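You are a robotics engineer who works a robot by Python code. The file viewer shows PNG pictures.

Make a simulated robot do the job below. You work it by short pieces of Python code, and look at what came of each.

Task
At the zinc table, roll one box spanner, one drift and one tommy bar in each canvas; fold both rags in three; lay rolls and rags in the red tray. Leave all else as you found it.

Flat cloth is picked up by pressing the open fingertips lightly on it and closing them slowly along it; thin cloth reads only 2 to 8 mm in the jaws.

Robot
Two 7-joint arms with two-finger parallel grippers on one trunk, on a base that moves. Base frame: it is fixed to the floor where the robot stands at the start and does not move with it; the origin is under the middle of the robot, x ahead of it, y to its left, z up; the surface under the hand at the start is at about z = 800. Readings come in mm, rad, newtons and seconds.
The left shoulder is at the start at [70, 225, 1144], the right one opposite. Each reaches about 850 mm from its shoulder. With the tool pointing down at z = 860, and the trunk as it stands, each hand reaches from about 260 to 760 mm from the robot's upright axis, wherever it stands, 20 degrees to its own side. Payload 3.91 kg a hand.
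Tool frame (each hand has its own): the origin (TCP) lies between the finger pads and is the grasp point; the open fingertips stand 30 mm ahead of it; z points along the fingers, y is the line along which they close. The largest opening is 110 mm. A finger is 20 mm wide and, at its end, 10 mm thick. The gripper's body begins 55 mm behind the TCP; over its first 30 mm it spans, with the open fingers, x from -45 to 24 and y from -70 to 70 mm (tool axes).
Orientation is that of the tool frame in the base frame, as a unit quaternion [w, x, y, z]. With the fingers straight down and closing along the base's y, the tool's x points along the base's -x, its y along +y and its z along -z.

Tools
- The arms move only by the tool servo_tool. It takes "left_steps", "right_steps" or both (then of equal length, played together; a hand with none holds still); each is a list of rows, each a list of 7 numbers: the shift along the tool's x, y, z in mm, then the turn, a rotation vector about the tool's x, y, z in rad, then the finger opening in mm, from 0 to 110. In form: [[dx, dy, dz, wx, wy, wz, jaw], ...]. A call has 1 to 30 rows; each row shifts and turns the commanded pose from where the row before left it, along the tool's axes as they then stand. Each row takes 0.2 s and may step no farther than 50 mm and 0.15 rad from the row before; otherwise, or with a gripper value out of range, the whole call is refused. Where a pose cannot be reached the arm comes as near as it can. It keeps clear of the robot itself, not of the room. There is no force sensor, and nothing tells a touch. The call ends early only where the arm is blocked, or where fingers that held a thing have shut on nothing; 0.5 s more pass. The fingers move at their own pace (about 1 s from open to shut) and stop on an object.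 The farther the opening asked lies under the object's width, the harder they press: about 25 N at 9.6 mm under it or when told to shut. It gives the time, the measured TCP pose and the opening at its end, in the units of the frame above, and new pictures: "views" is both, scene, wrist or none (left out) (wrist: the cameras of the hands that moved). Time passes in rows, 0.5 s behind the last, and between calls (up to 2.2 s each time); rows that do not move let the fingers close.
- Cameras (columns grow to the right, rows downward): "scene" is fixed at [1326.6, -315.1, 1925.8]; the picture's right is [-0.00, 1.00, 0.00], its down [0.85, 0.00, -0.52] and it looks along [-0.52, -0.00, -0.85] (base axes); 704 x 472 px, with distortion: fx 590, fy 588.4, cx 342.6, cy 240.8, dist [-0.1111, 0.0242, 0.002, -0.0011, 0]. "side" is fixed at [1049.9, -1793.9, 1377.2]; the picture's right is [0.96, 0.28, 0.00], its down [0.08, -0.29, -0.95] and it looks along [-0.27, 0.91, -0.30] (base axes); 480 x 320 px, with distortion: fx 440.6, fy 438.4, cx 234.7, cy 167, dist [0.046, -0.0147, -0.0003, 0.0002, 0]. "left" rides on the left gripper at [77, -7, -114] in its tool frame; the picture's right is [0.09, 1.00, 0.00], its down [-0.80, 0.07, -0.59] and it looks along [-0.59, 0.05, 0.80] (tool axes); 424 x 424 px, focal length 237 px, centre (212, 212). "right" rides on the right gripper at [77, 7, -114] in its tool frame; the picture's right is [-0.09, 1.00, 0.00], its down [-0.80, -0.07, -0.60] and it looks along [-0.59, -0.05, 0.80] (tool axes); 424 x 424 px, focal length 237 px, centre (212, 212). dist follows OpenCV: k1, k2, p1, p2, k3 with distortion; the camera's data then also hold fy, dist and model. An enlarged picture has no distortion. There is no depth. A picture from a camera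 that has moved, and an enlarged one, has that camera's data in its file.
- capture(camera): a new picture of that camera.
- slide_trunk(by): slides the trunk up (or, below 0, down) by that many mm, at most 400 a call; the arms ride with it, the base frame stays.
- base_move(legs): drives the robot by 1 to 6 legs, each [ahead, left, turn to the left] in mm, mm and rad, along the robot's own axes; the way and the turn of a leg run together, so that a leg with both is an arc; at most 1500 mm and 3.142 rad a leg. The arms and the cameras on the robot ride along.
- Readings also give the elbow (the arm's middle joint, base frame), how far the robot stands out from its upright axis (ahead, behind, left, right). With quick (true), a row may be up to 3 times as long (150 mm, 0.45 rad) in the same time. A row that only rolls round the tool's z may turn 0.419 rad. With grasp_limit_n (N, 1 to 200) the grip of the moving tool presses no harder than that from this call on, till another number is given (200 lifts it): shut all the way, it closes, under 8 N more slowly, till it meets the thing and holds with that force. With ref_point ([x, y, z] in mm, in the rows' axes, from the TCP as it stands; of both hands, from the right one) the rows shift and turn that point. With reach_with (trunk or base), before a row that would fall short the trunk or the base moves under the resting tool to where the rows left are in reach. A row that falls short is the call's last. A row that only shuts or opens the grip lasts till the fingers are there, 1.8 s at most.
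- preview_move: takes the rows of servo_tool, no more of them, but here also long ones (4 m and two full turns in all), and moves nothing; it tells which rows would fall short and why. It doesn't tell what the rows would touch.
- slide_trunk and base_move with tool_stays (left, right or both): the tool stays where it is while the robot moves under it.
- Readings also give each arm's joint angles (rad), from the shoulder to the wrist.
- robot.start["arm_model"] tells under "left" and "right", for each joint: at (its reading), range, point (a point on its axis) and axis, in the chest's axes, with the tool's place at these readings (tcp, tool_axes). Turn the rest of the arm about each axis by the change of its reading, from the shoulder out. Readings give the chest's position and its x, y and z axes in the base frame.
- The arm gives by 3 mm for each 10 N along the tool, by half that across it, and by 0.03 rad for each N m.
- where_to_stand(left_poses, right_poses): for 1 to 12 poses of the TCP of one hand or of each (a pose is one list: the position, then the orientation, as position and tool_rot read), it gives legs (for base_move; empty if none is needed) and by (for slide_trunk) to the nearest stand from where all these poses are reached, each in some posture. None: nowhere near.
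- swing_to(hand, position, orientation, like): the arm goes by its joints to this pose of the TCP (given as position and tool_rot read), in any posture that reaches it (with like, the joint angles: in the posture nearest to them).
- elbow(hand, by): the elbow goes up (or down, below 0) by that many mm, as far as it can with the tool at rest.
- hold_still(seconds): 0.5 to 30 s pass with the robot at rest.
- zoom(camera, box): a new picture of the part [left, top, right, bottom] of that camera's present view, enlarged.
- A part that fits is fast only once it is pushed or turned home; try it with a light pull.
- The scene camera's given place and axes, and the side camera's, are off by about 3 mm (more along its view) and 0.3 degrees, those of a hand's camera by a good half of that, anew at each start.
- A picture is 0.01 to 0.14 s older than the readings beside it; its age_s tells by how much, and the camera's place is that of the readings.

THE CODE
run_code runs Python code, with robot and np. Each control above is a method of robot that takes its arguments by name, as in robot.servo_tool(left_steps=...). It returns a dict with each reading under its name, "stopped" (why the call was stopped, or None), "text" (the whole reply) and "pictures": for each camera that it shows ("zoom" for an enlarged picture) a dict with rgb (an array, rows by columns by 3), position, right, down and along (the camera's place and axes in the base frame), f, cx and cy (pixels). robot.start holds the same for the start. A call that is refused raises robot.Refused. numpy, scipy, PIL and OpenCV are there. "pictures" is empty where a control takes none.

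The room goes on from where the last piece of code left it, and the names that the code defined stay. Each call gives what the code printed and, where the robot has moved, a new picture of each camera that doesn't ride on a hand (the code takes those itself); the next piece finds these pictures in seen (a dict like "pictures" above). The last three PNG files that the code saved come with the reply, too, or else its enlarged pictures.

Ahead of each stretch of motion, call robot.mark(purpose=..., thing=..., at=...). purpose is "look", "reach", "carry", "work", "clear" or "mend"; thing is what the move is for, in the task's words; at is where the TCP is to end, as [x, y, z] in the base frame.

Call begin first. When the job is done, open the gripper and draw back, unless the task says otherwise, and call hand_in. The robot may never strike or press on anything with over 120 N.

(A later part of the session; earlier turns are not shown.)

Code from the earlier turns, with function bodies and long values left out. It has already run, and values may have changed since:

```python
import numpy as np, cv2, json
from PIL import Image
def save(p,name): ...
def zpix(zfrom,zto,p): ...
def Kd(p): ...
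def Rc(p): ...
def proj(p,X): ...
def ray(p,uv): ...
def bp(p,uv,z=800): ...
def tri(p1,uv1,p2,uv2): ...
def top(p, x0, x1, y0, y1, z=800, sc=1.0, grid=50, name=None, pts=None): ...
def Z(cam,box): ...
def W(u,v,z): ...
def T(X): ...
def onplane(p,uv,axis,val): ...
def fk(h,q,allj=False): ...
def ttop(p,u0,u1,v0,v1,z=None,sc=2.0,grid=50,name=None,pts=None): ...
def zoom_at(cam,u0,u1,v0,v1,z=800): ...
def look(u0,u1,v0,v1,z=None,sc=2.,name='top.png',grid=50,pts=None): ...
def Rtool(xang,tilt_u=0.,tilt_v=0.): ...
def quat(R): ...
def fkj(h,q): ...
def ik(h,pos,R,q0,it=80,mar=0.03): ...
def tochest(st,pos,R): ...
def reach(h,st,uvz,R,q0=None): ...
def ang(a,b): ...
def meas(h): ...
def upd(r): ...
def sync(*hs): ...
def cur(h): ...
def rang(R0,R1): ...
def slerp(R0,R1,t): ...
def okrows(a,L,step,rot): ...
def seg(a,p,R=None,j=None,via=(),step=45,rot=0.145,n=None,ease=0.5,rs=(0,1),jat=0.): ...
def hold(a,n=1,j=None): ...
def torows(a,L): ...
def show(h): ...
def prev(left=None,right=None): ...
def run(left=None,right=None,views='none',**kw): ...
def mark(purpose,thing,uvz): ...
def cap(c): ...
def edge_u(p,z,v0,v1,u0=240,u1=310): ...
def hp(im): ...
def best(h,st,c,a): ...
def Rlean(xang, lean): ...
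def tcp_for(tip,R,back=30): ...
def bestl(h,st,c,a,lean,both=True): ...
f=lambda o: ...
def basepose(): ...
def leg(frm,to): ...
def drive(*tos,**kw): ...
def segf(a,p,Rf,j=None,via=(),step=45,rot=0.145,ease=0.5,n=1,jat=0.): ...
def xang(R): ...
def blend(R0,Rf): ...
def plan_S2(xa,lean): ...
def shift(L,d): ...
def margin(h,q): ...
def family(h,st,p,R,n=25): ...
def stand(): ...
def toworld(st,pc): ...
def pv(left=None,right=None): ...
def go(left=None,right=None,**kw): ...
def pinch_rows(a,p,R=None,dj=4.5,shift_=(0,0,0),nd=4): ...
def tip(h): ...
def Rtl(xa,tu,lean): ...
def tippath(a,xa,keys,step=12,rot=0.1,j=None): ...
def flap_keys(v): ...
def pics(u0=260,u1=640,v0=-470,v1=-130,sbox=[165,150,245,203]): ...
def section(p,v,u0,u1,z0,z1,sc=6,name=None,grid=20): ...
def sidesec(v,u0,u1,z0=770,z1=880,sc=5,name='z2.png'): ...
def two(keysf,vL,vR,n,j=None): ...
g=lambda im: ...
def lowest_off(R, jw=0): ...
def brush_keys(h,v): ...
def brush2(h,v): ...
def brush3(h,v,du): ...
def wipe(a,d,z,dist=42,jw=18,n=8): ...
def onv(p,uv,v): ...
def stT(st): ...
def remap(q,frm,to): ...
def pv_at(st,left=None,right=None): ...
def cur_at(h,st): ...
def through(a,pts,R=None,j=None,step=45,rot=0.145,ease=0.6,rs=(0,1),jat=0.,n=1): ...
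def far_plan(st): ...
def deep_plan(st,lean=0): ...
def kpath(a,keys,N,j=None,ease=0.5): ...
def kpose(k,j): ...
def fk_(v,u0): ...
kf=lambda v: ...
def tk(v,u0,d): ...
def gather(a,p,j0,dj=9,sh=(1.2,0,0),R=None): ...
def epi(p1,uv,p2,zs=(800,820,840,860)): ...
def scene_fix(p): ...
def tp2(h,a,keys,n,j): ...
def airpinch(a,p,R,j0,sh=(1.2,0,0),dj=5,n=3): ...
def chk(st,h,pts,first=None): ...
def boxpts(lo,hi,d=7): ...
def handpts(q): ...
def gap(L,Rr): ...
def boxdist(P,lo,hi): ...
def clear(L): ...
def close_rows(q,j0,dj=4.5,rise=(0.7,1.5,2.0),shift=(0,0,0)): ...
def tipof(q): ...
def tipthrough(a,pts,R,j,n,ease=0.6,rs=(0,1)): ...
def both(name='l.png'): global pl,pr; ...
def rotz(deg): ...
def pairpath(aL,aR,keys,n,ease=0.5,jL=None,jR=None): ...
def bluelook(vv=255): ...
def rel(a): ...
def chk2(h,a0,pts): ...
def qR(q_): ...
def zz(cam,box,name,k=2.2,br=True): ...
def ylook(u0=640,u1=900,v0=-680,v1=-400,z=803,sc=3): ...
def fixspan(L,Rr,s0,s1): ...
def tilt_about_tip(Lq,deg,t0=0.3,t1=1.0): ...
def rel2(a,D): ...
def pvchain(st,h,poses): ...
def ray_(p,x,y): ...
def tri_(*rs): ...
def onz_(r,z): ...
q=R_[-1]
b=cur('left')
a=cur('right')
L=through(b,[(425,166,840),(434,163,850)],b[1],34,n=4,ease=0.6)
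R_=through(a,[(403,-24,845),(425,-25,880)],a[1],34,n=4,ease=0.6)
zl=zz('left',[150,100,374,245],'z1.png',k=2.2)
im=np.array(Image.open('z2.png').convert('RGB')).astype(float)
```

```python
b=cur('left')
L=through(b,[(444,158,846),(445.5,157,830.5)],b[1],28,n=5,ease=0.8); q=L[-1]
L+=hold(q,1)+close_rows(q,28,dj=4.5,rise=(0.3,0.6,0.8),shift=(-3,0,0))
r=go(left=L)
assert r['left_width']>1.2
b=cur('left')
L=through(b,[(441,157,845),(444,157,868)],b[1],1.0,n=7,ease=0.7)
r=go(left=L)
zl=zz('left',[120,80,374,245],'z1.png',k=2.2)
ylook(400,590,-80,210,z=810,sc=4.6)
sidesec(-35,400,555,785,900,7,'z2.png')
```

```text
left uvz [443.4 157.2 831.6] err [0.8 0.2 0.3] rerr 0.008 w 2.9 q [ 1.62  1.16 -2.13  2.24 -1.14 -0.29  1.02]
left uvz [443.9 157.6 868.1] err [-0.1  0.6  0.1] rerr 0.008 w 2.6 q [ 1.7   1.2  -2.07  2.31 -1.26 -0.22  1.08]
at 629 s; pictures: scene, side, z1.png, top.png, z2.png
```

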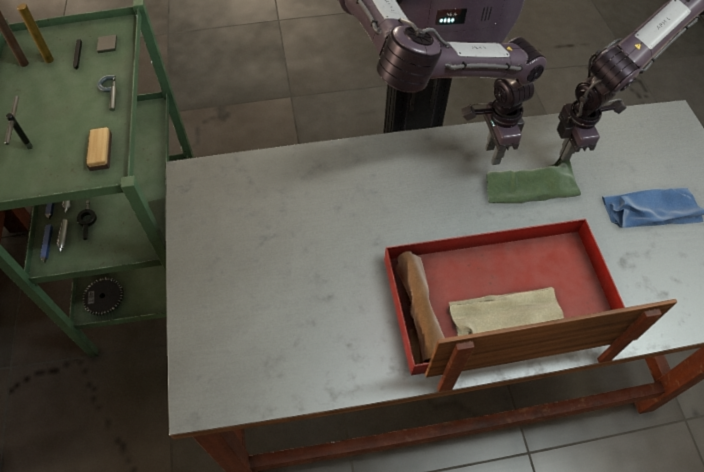

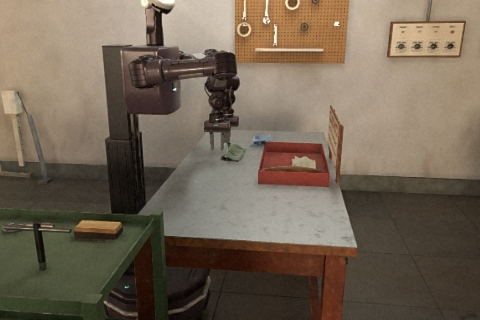

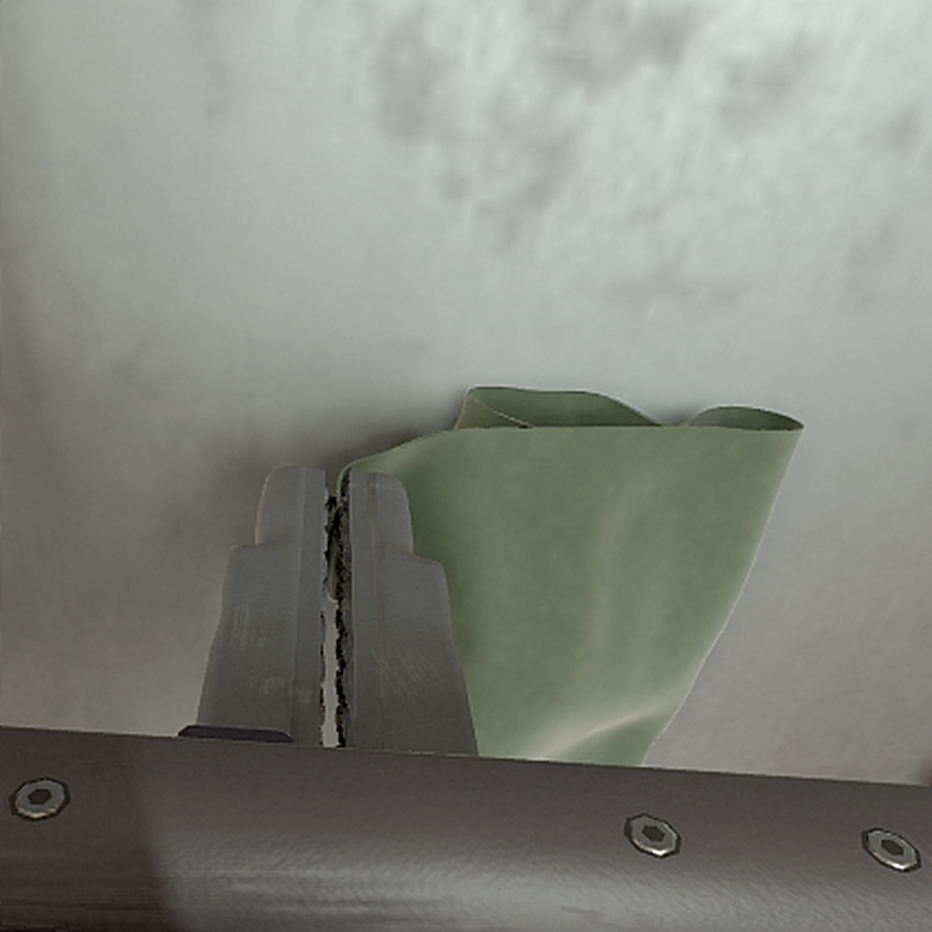

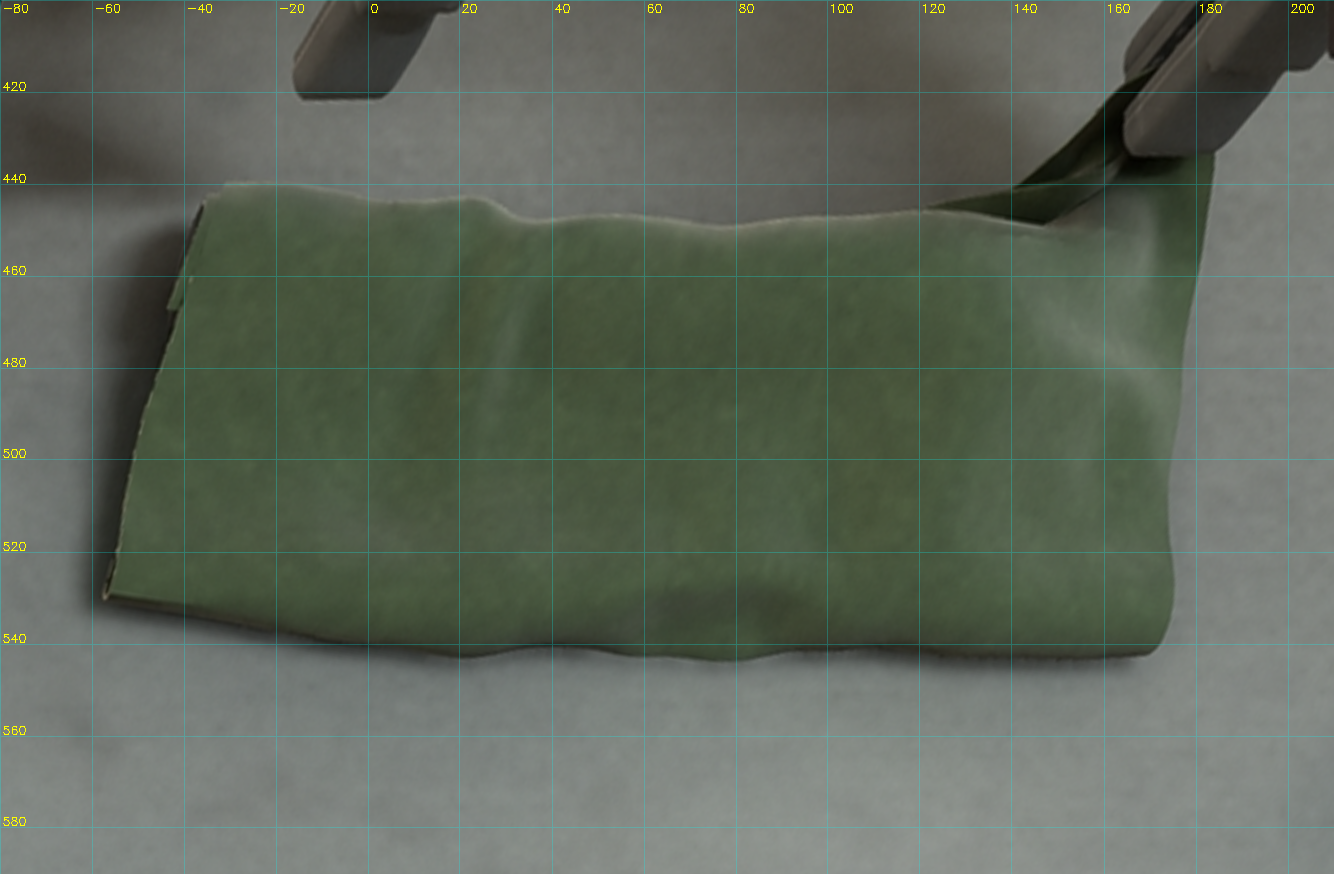

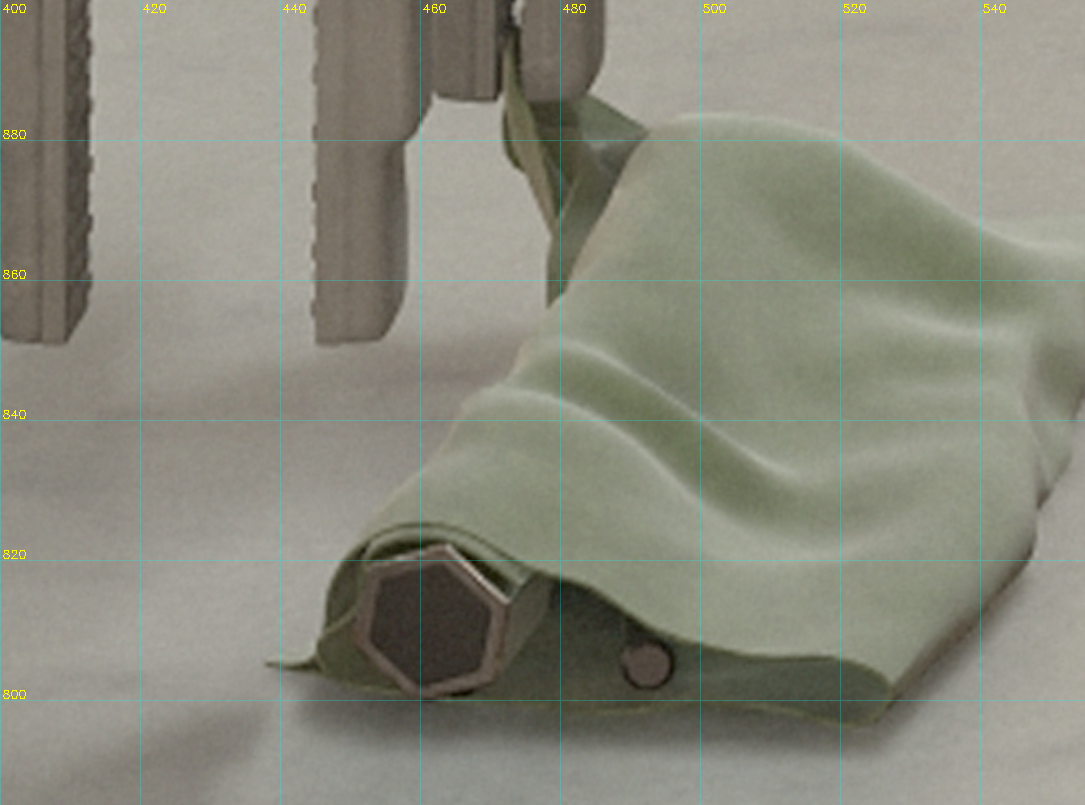

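```python
b=cur('left')
L=through(b,[(452,154,895),(480,148,918),(510,144,925)],b[1],1.0,n=12,ease=0.7)
r=go(left=L)
both()
ylook(380,590,-80,230,z=810,sc=4.3)
sidesec(-35,400,600,785,960,6,'z2.png')
```

```text
left uvz [510.1 145.1 924.7] err [ 0.1  1.1 -0.3] rerr 0.008 w 2.6 q [ 1.9   1.04 -2.05  2.17 -1.32  0.03  1.1 ]
at 632 s; pictures: scene, side, l.png, top.png, z2.png
```

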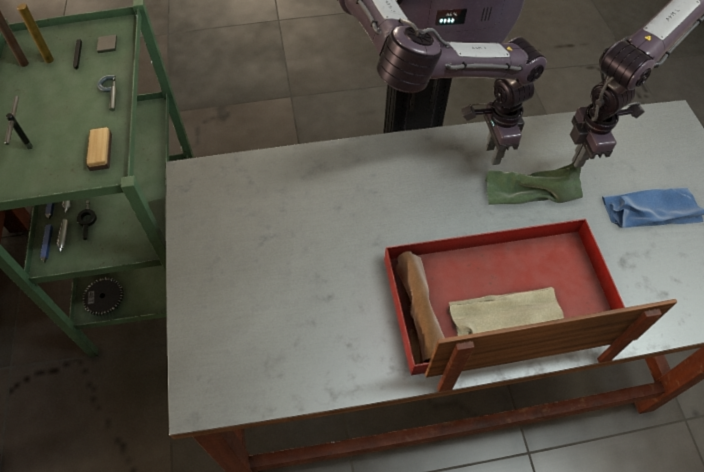

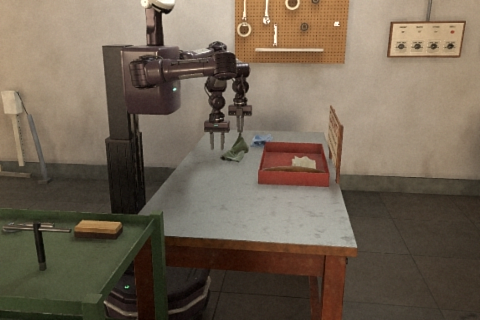

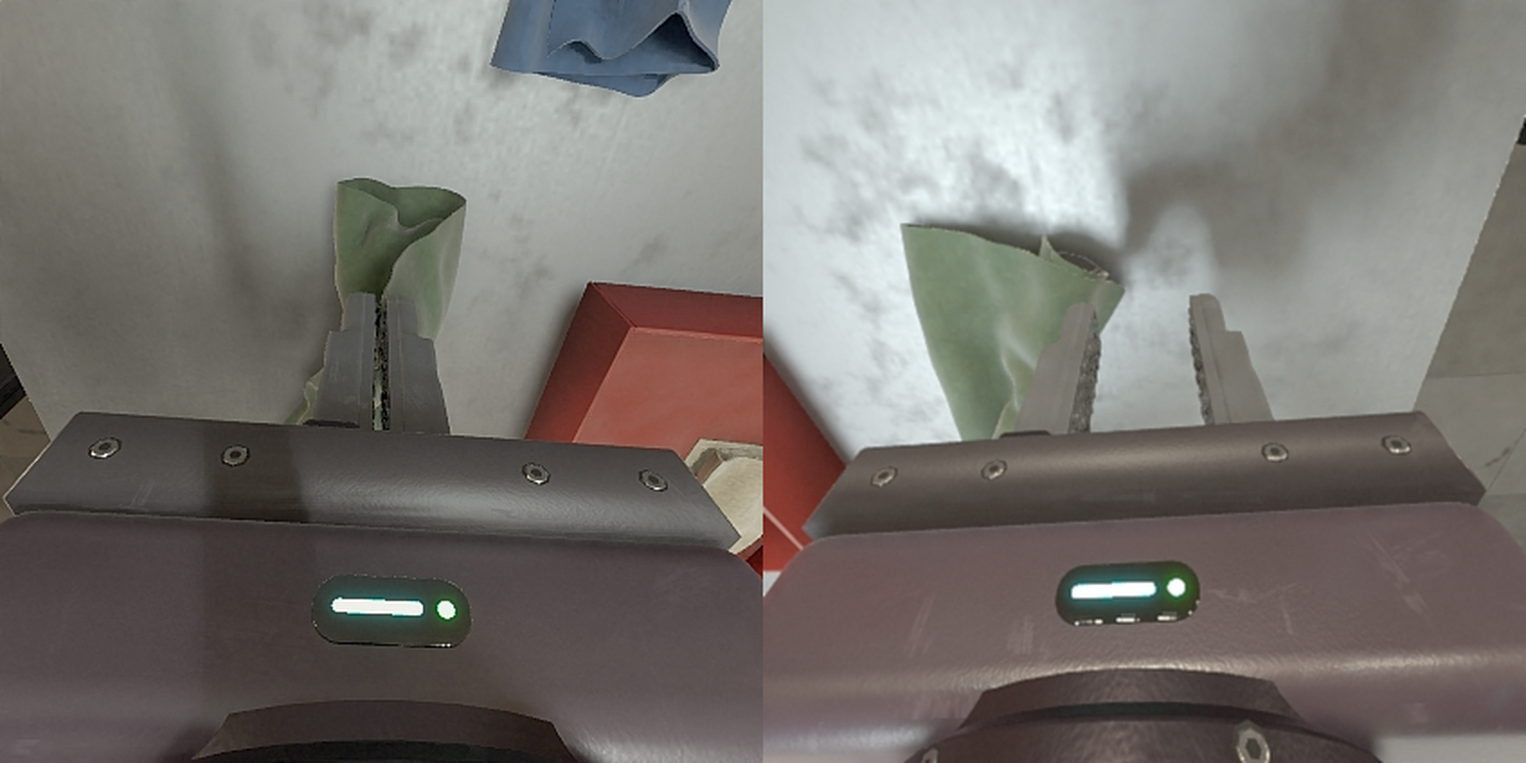

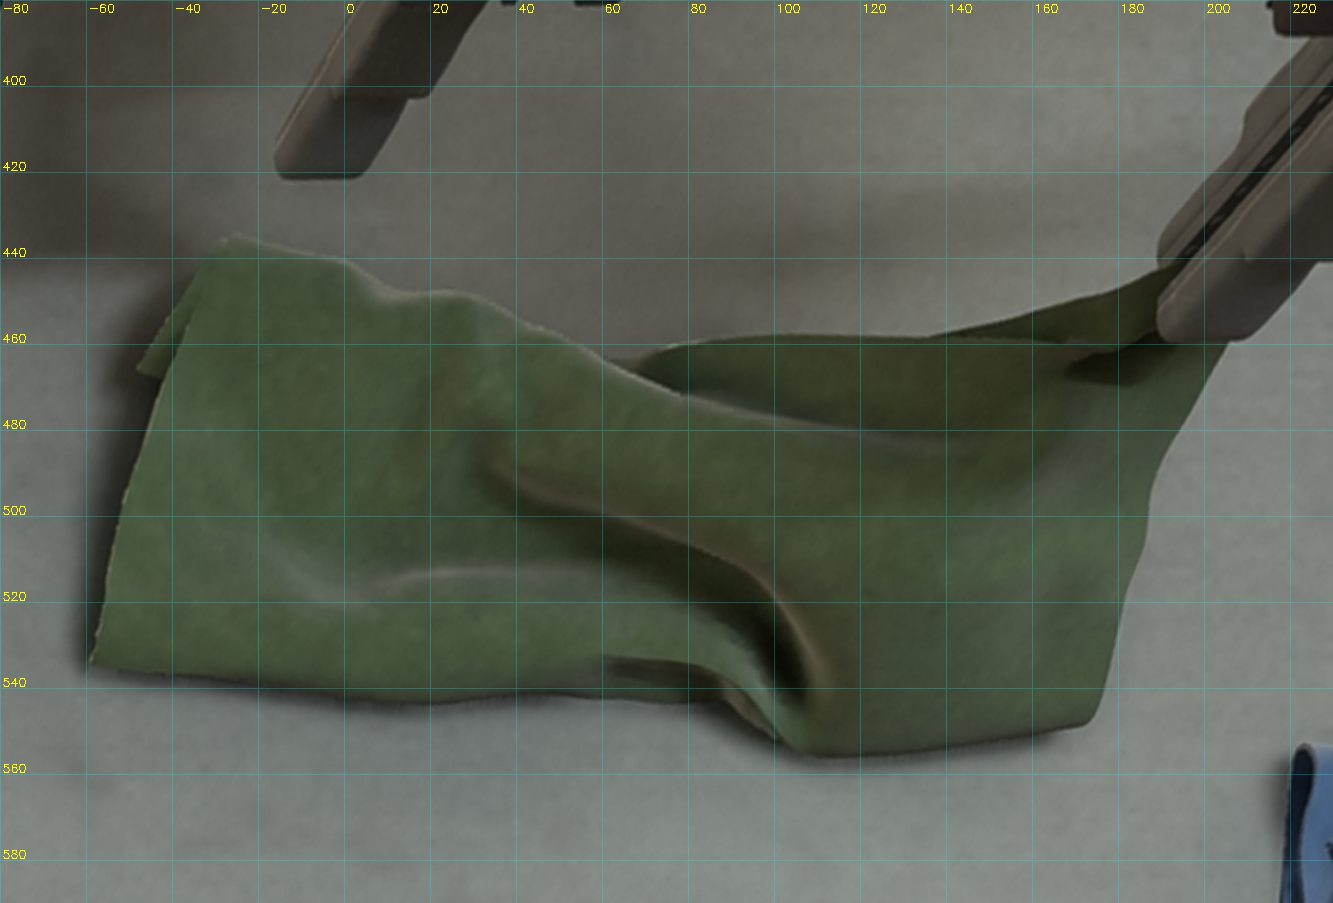

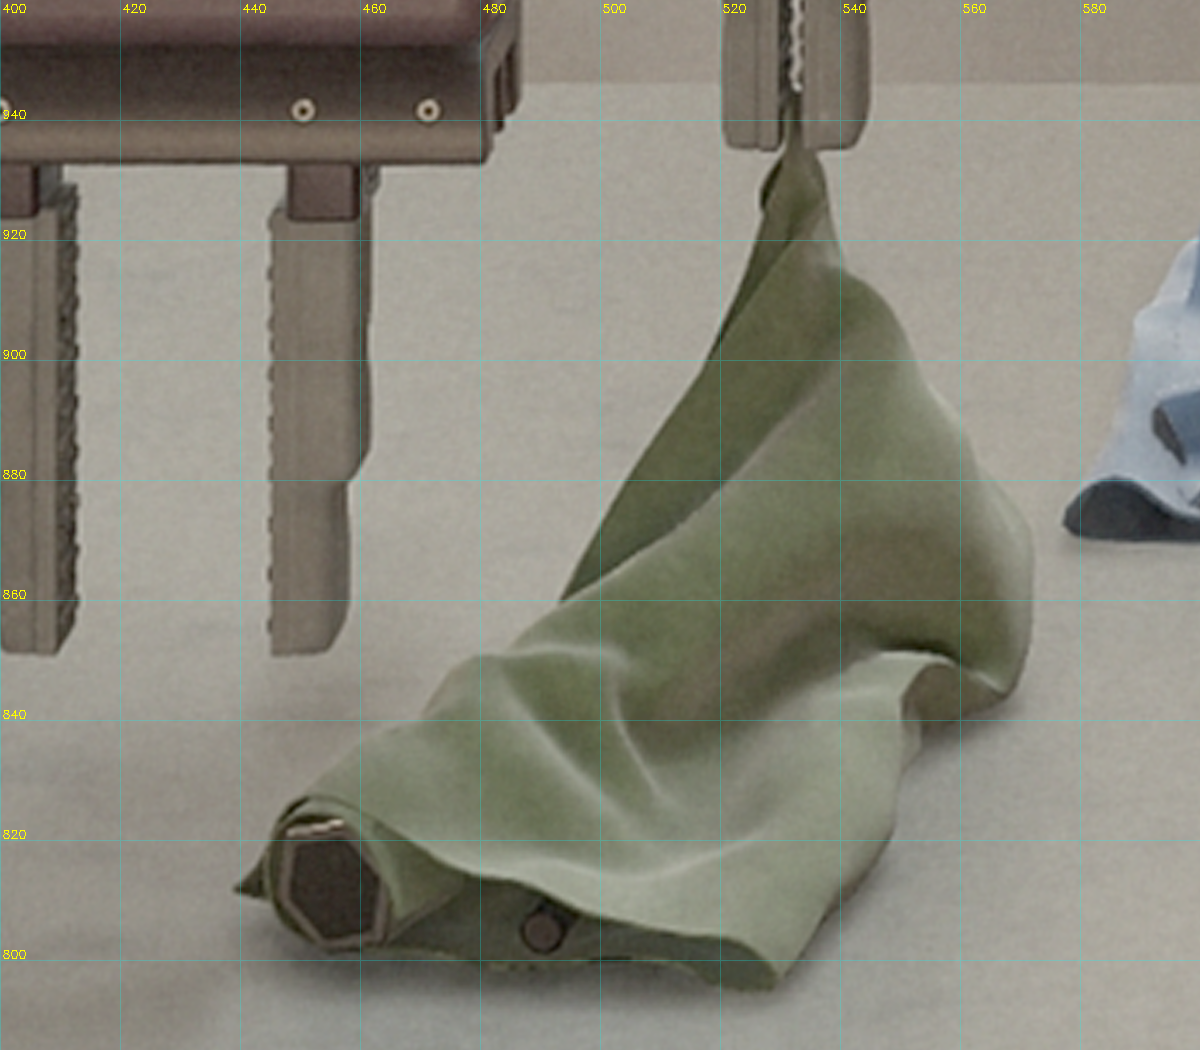

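```python
zl=zz('left',[155,85,285,245],'z1.png',k=2.0)
zr=zz('right',[60,110,230,250],'z3.png',k=2.0)
sidesec(-35,425,545,785,865,11,'z2.png')
k=2.0
print(zl['rgb'].shape,zr['rgb'].shape)
```

```text
(424, 424, 3) (424, 424, 3)
at 632 s; pictures: z1.png, z3.png, z2.png
```

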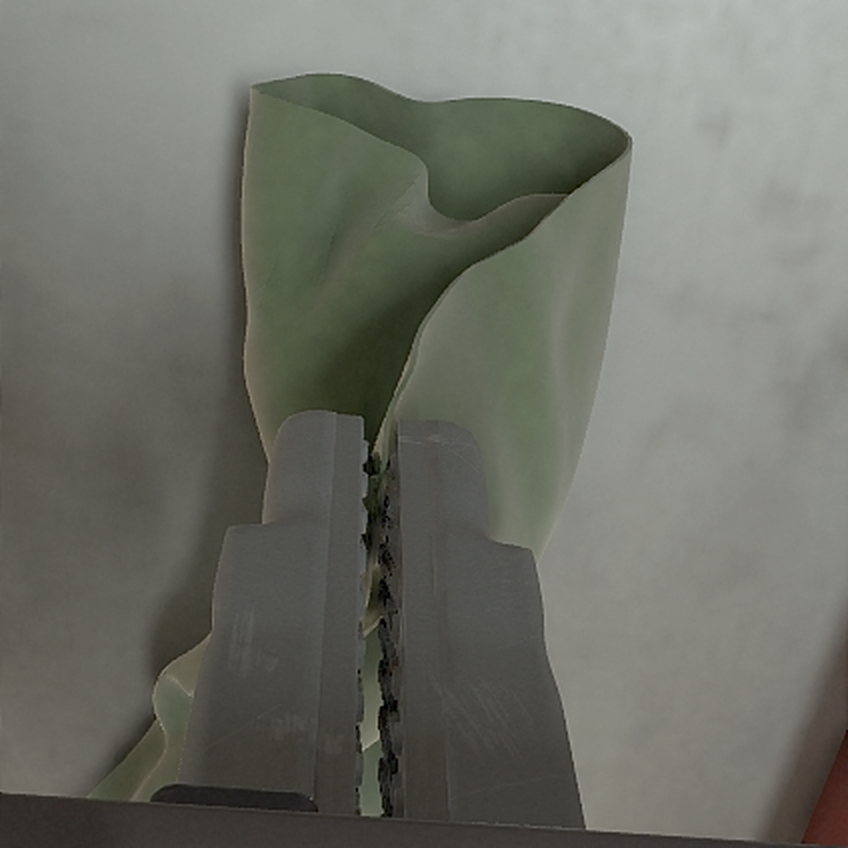

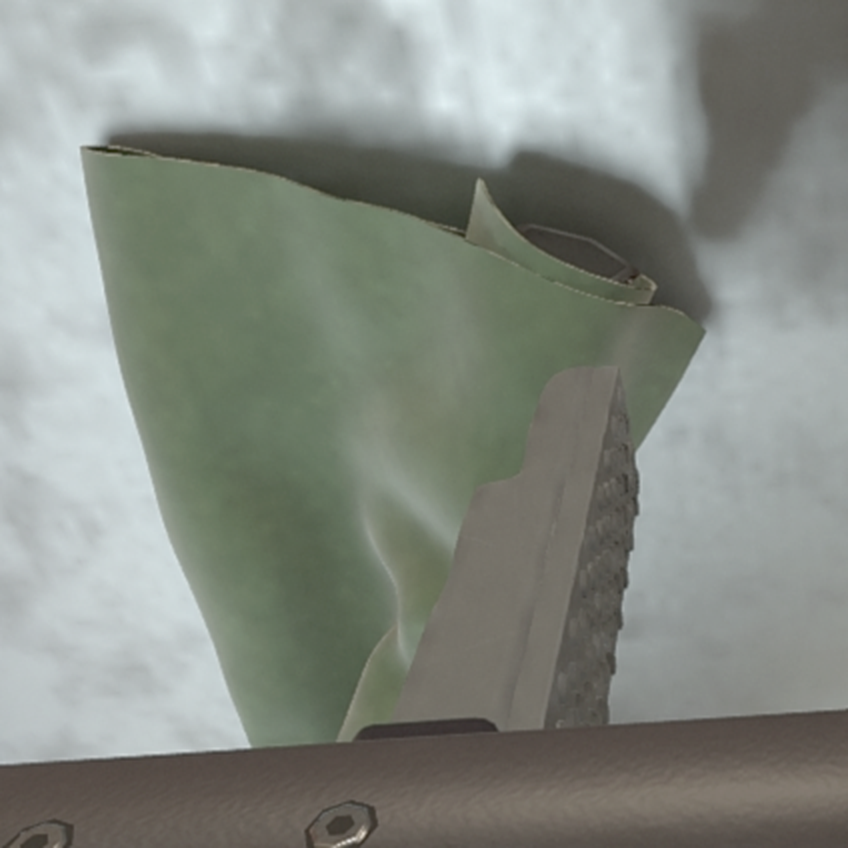

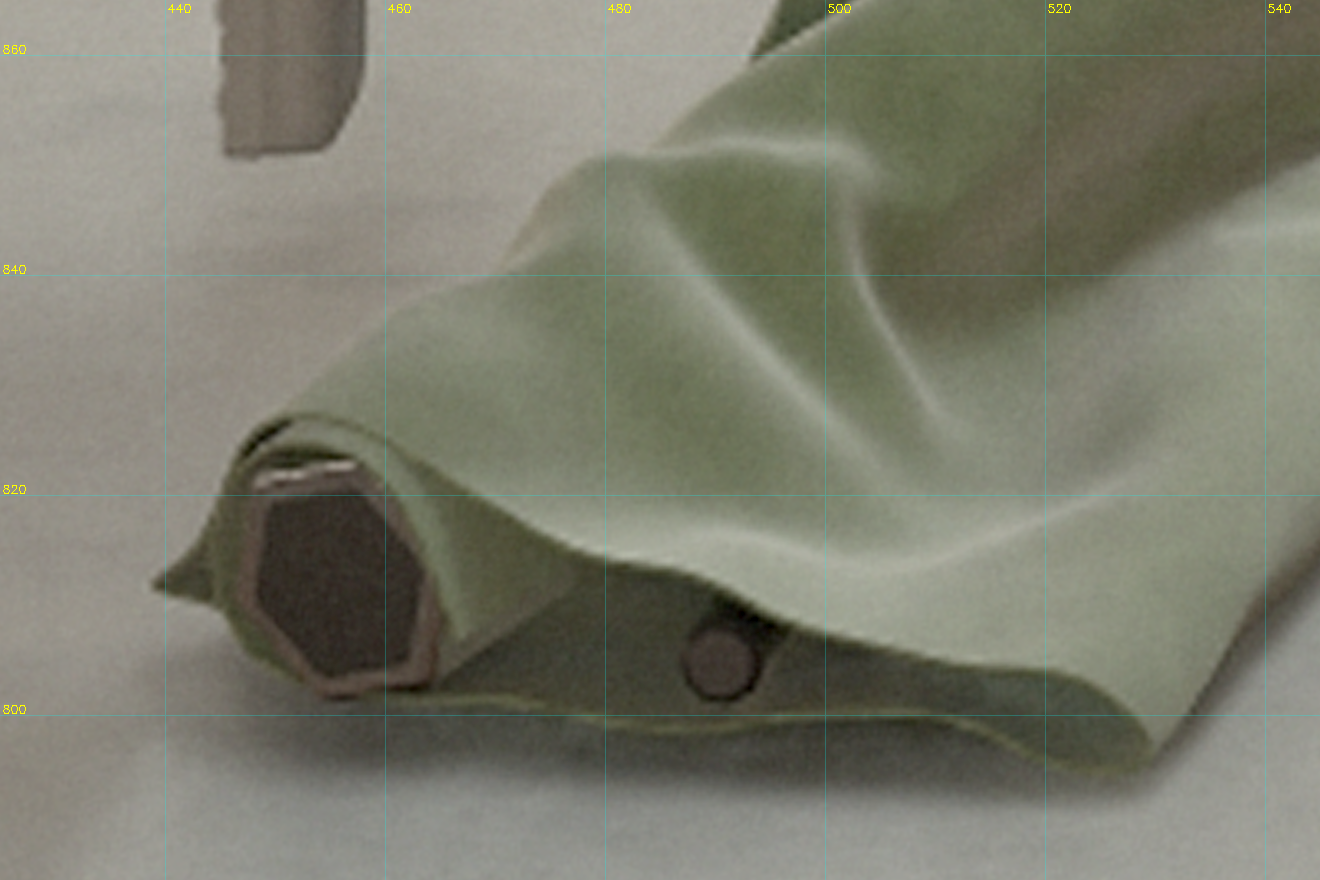

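```python
k=2.0
for nm,p_,xy in [('hex a',zr,(522,226)),('hex b',zr,(585,240)),('hex c',zr,(628,277)),('outer corner',zr,(705,331)),('flap corner',zr,(480,179)),('front',zr,(82,148)),
                 ('L inner bend',zl,(251,88)),('L front',zl,(631,140)),('L flap a',zl,(422,160)),('L flap b',zl,(565,194)),('L rear mid',zl,(246,370)),('L rear2',zl,(268,460)),('skirt',zl,(155,700)),('skirt2',zl,(92,795))]:
    r_=ray_(p_,xy[0]/k,xy[1]/k); print(nm,[onz_(r_,z) for z in (802,812,825)])
```

```text
hex a [array([463.6, -36.9, 802. ]), array([461.3, -40.4, 812. ]), array([458.3, -44.8, 825. ])]
hex b [array([453.7, -33.7, 802. ]), array([451.9, -37.3, 812. ]), array([449.6, -42. , 825. ])]
hex c [array([447.6, -26.8, 802. ]), array([446.1, -30.7, 812. ]), array([444.1, -35.9, 825. ])]
outer corner [array([435.7, -15.9, 802. ]), array([434.8, -20.5, 812. ]), array([433.7, -26.3, 825. ])]
flap corner [array([468.8, -45.1, 802. ]), array([466.2, -48.1, 812. ]), array([462.8, -52. , 825. ])]
front [array([530.4, -55.2, 802. ]), array([524.6, -57.6, 812. ]), array([517.1, -60.9, 825. ])]
L inner bend [array([484.7, 171. , 802. ]), array([485.5, 173.2, 812. ]), array([486.5, 175.9, 825. ])]
L front [array([552.6, 168.7, 802. ]), array([550.6, 171. , 812. ]), array([547.9, 173.9, 825. ])]
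L flap a [array([515.8, 161.8, 802. ]), array([515.3, 164.4, 812. ]), array([514.6, 167.7, 825. ])]
L flap b [array([542.6, 158.3, 802. ]), array([540.9, 161. , 812. ]), array([538.8, 164.5, 825. ])]
L rear mid [array([485.3, 118.7, 802. ]), array([486.1, 123.1, 812. ]), array([487.1, 128.7, 825. ])]
L rear2 [array([490.4,  99.2, 802. ]), array([491. , 104.4, 812. ]), array([491.7, 111.1, 825. ])]
skirt [array([466. ,  33.1, 802. ]), array([467.6,  41. , 812. ]), array([469.6,  51.4, 825. ])]
skirt2 [array([4.496e+02, 8.000e-01, 8.020e+02]), array([451.9,  10.1, 812. ]), array([454.8,  22.2, 825. ])]
at 632 s; pictures: none, as the robot has not moved
```

```python
b=cur('left'); a=cur('right')
mark('mend','green roll',(496,6,831))
R_=through(a,[(470,-6,884),(495,5.5,868),(496,6,830.8)],Rtool(-104),106,n=12,ease=0.7,rs=(0,0.6))
q=R_[-1]
R_+=[(q[0],q[1],float(j)) for j in np.arange(101,45,-5)]
print(min(gap([b],R_)))
r=go(right=R_)
both()
ylook(400,590,-80,230,z=810,sc=4.3)
sidesec(-35,420,580,785,920,7.5,'z2.png')
```

```text
33
right uvz [496.5   6.6 831. ] err [0.5 0.6 0.2] rerr 0.006 w 46.3 q [ 1.6  -0.17 -2.    1.51 -1.14  0.05  1.92]
at 649 s; pictures: scene, side, l.png, top.png, z2.png
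```

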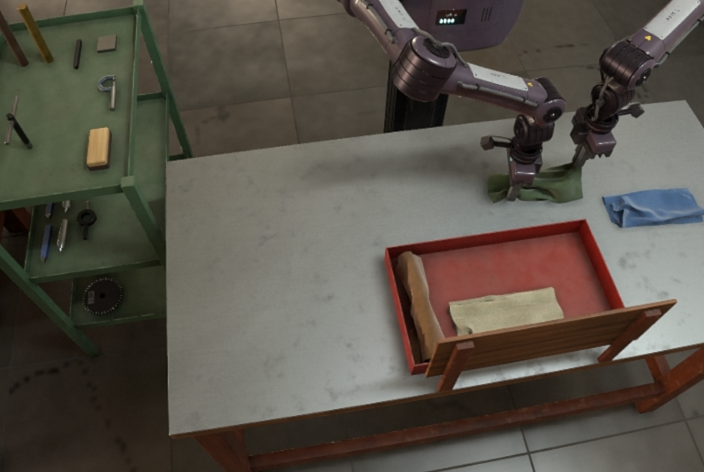

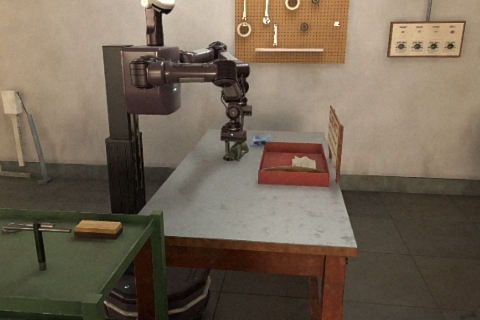

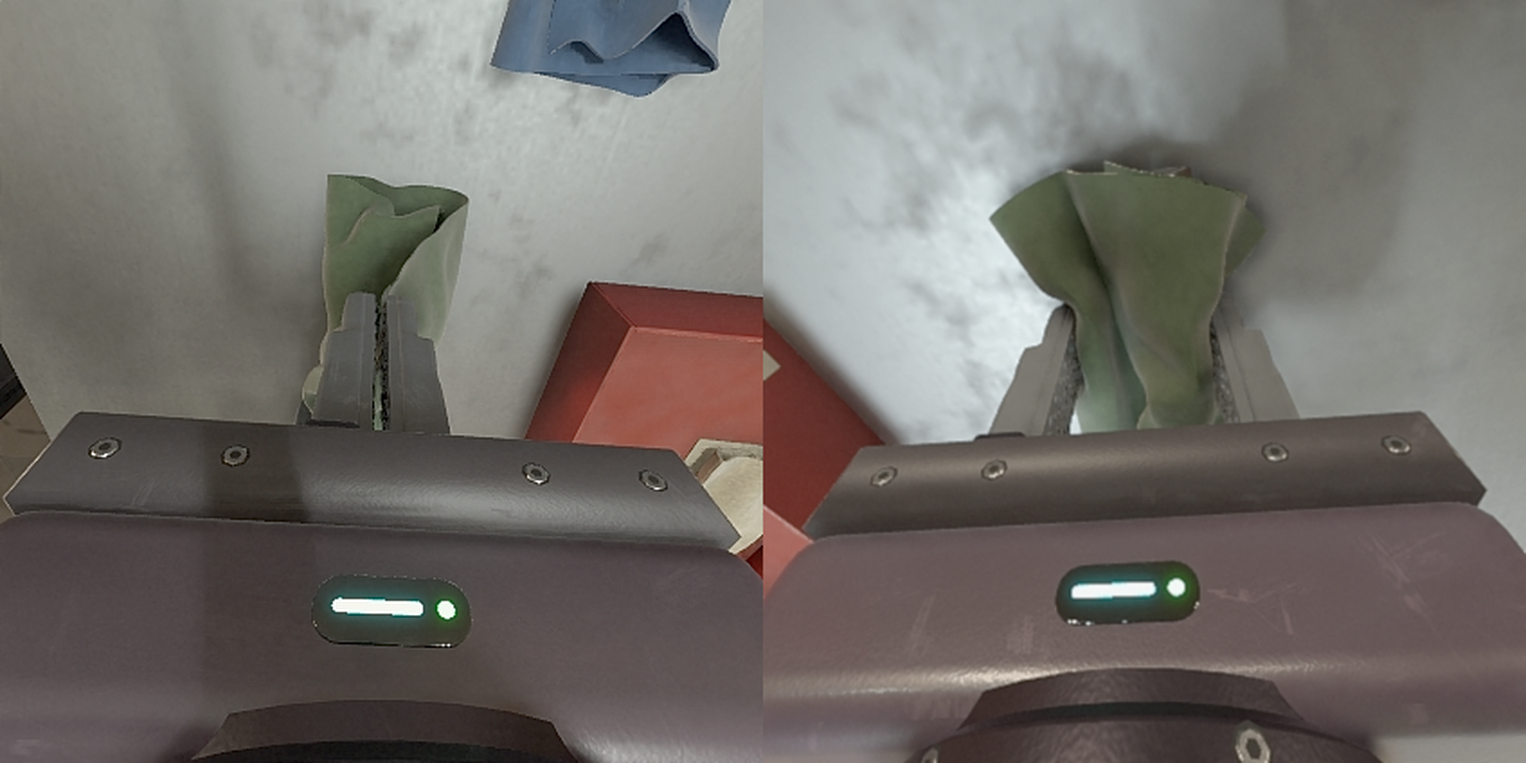

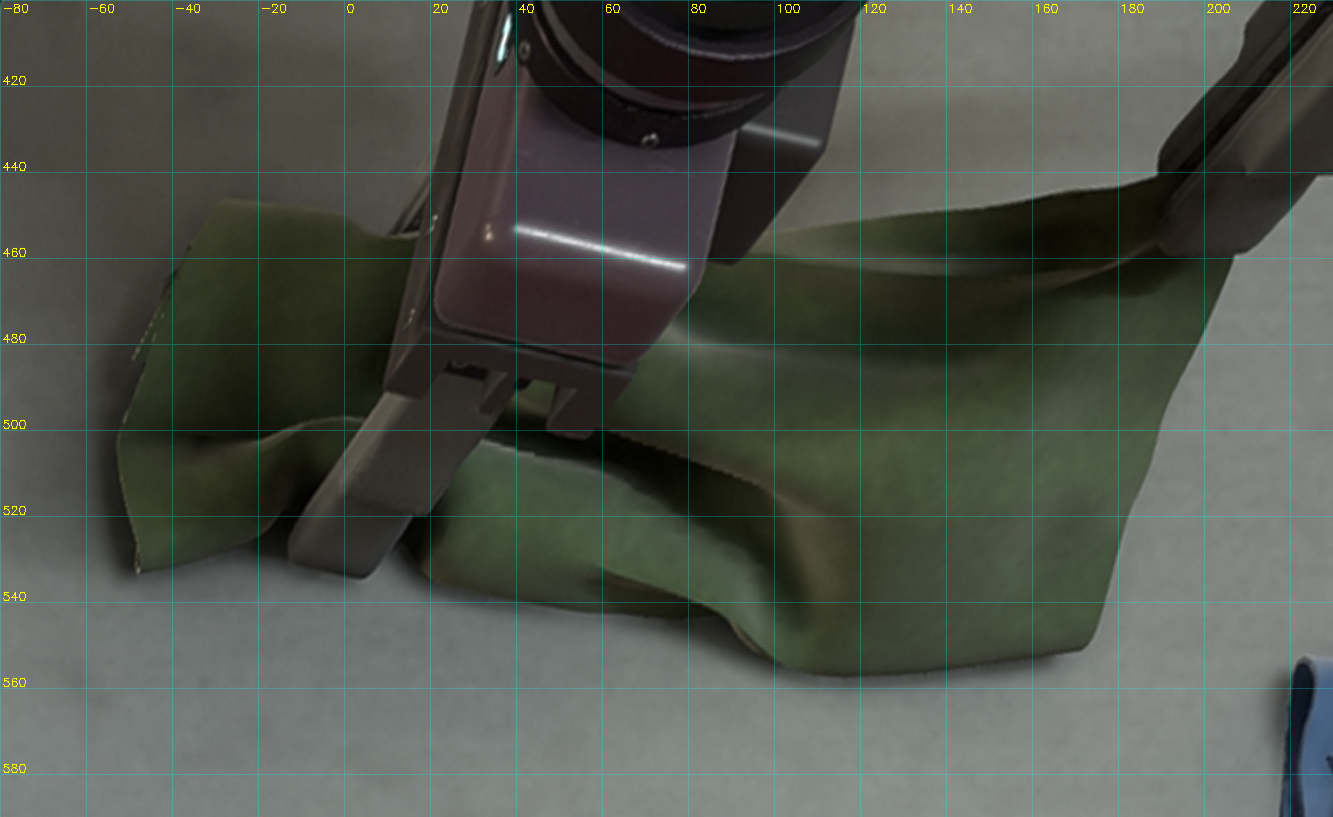

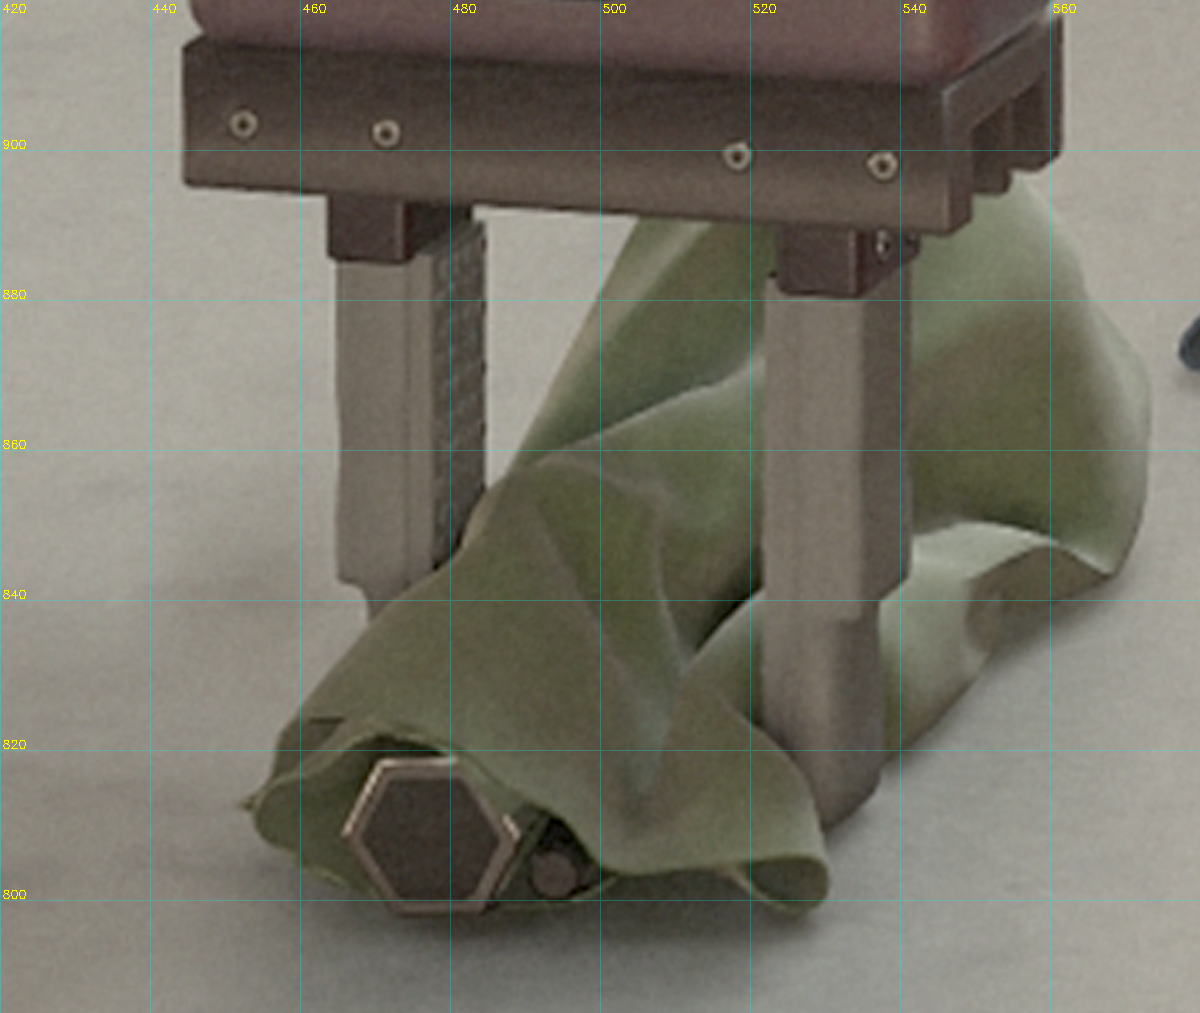

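```python
b=cur('left'); a=cur('right')
R_=through(a,[(495,8,848),(490,19,860.5)],a[1],48,n=6,ease=0.7)
L=seg(b,(508,151,924),b[1],1.0,n=6)
print(min(gap(L,R_)))
r=go(left=L,right=R_)
zr=zz('right',[130,100,290,245],'z1.png',k=2.0)
sidesec(20,440,560,795,885,10,'z2.png')
```

```text
27
left uvz [508.2 151.3 924.6] err [0.2 0.3 0.6] rerr 0.008 w 2.6 q [ 1.9   1.07 -2.05  2.18 -1.33  0.02  1.08]
right uvz [490.4  19.  860.3] err [ 0.4 -0.  -0.2] rerr 0.005 w 45.1 q [ 1.64 -0.18 -1.94  1.53 -1.19  0.08  1.95]
at 651 s; pictures: scene, side, z1.png, z2.png
```

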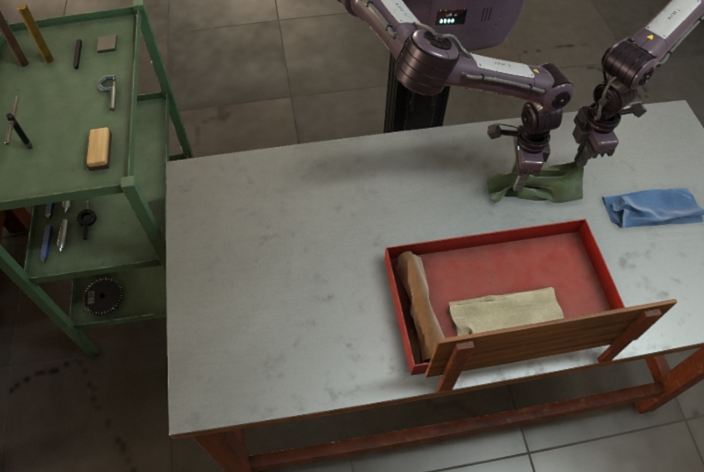

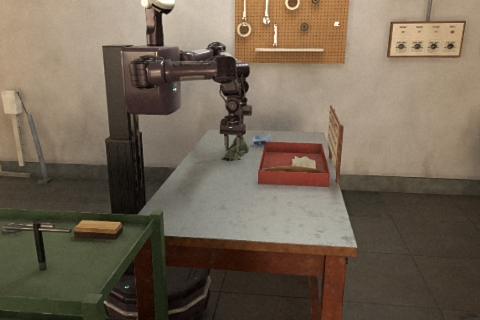

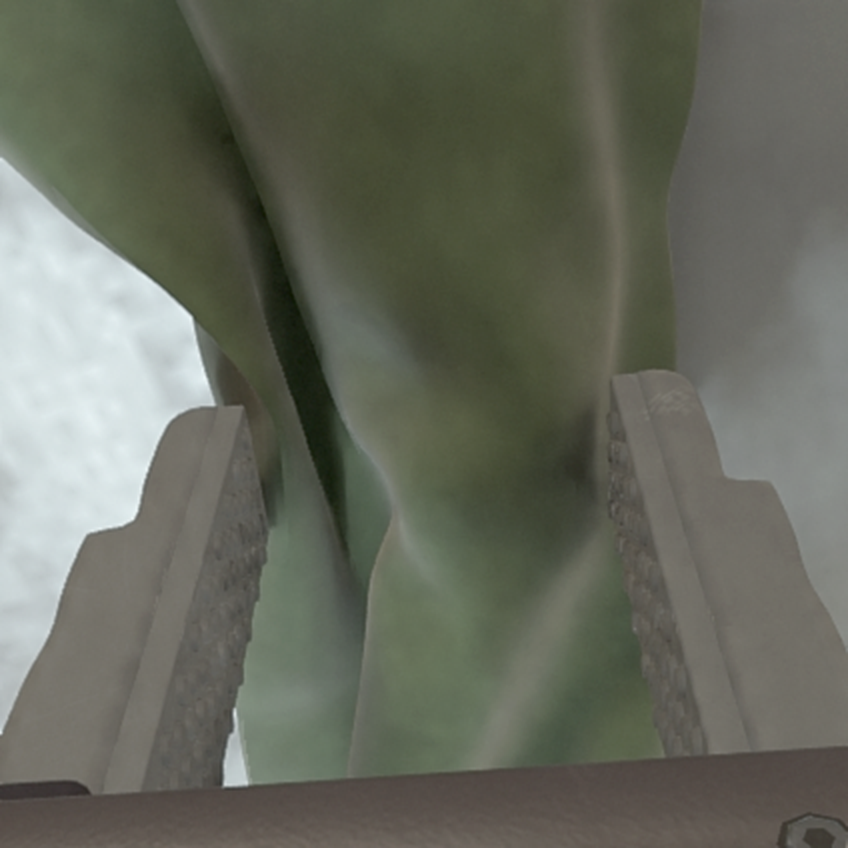

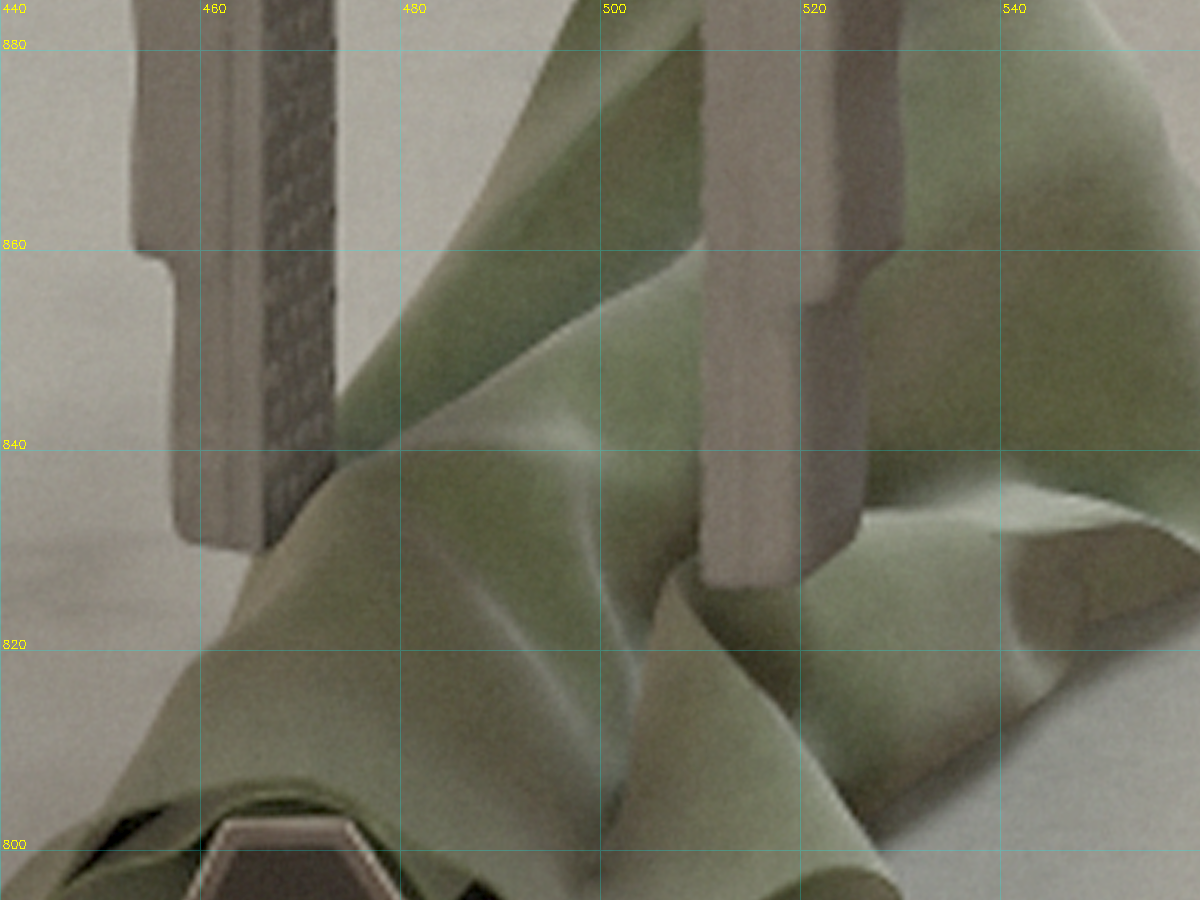

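```python
b=cur('left'); a=cur('right')
R_=close_rows((a[0]+np.array([0,0,-1.0]),a[1],46),46,dj=5,rise=(0,0,0),shift=(-5,1.2,0))
r=go(right=R_)
print(r['right_width'])
assert 1.2<r['right_width']<9
a=cur('right')
R_=through(a,[(484,18,872),(481,15,885)],a[1],1.0,n=7,ease=0.7)
L=seg(b,(495,158,920),b[1],1.0,n=7)
print(min(gap(L,R_)))
r=go(left=L,right=R_)
both()
ylook(380,590,-80,230,z=810,sc=4.3)
sidesec(-35,420,580,785,920,7.5,'z2.png')
```

```text
right uvz [486.6  20.8 859.2] err [ 1.5  0.6 -0.3] rerr 0.006 w 2.0 q [ 1.64 -0.19 -1.94  1.52 -1.2   0.08  1.95]
2.0
28
left uvz [495.2 158.8 919.8] err [ 0.2  0.8 -0.2] rerr 0.008 w 2.6 q [ 1.9   1.12 -2.06  2.22 -1.33 -0.    1.07]
right uvz [481.5  15.3 884.5] err [ 0.5  0.3 -0.5] rerr 0.006 w 2.0 q [ 1.68 -0.15 -1.88  1.59 -1.24  0.1   1.98]
at 668 s; pictures: scene, side, l.png, top.png, z2.png
```

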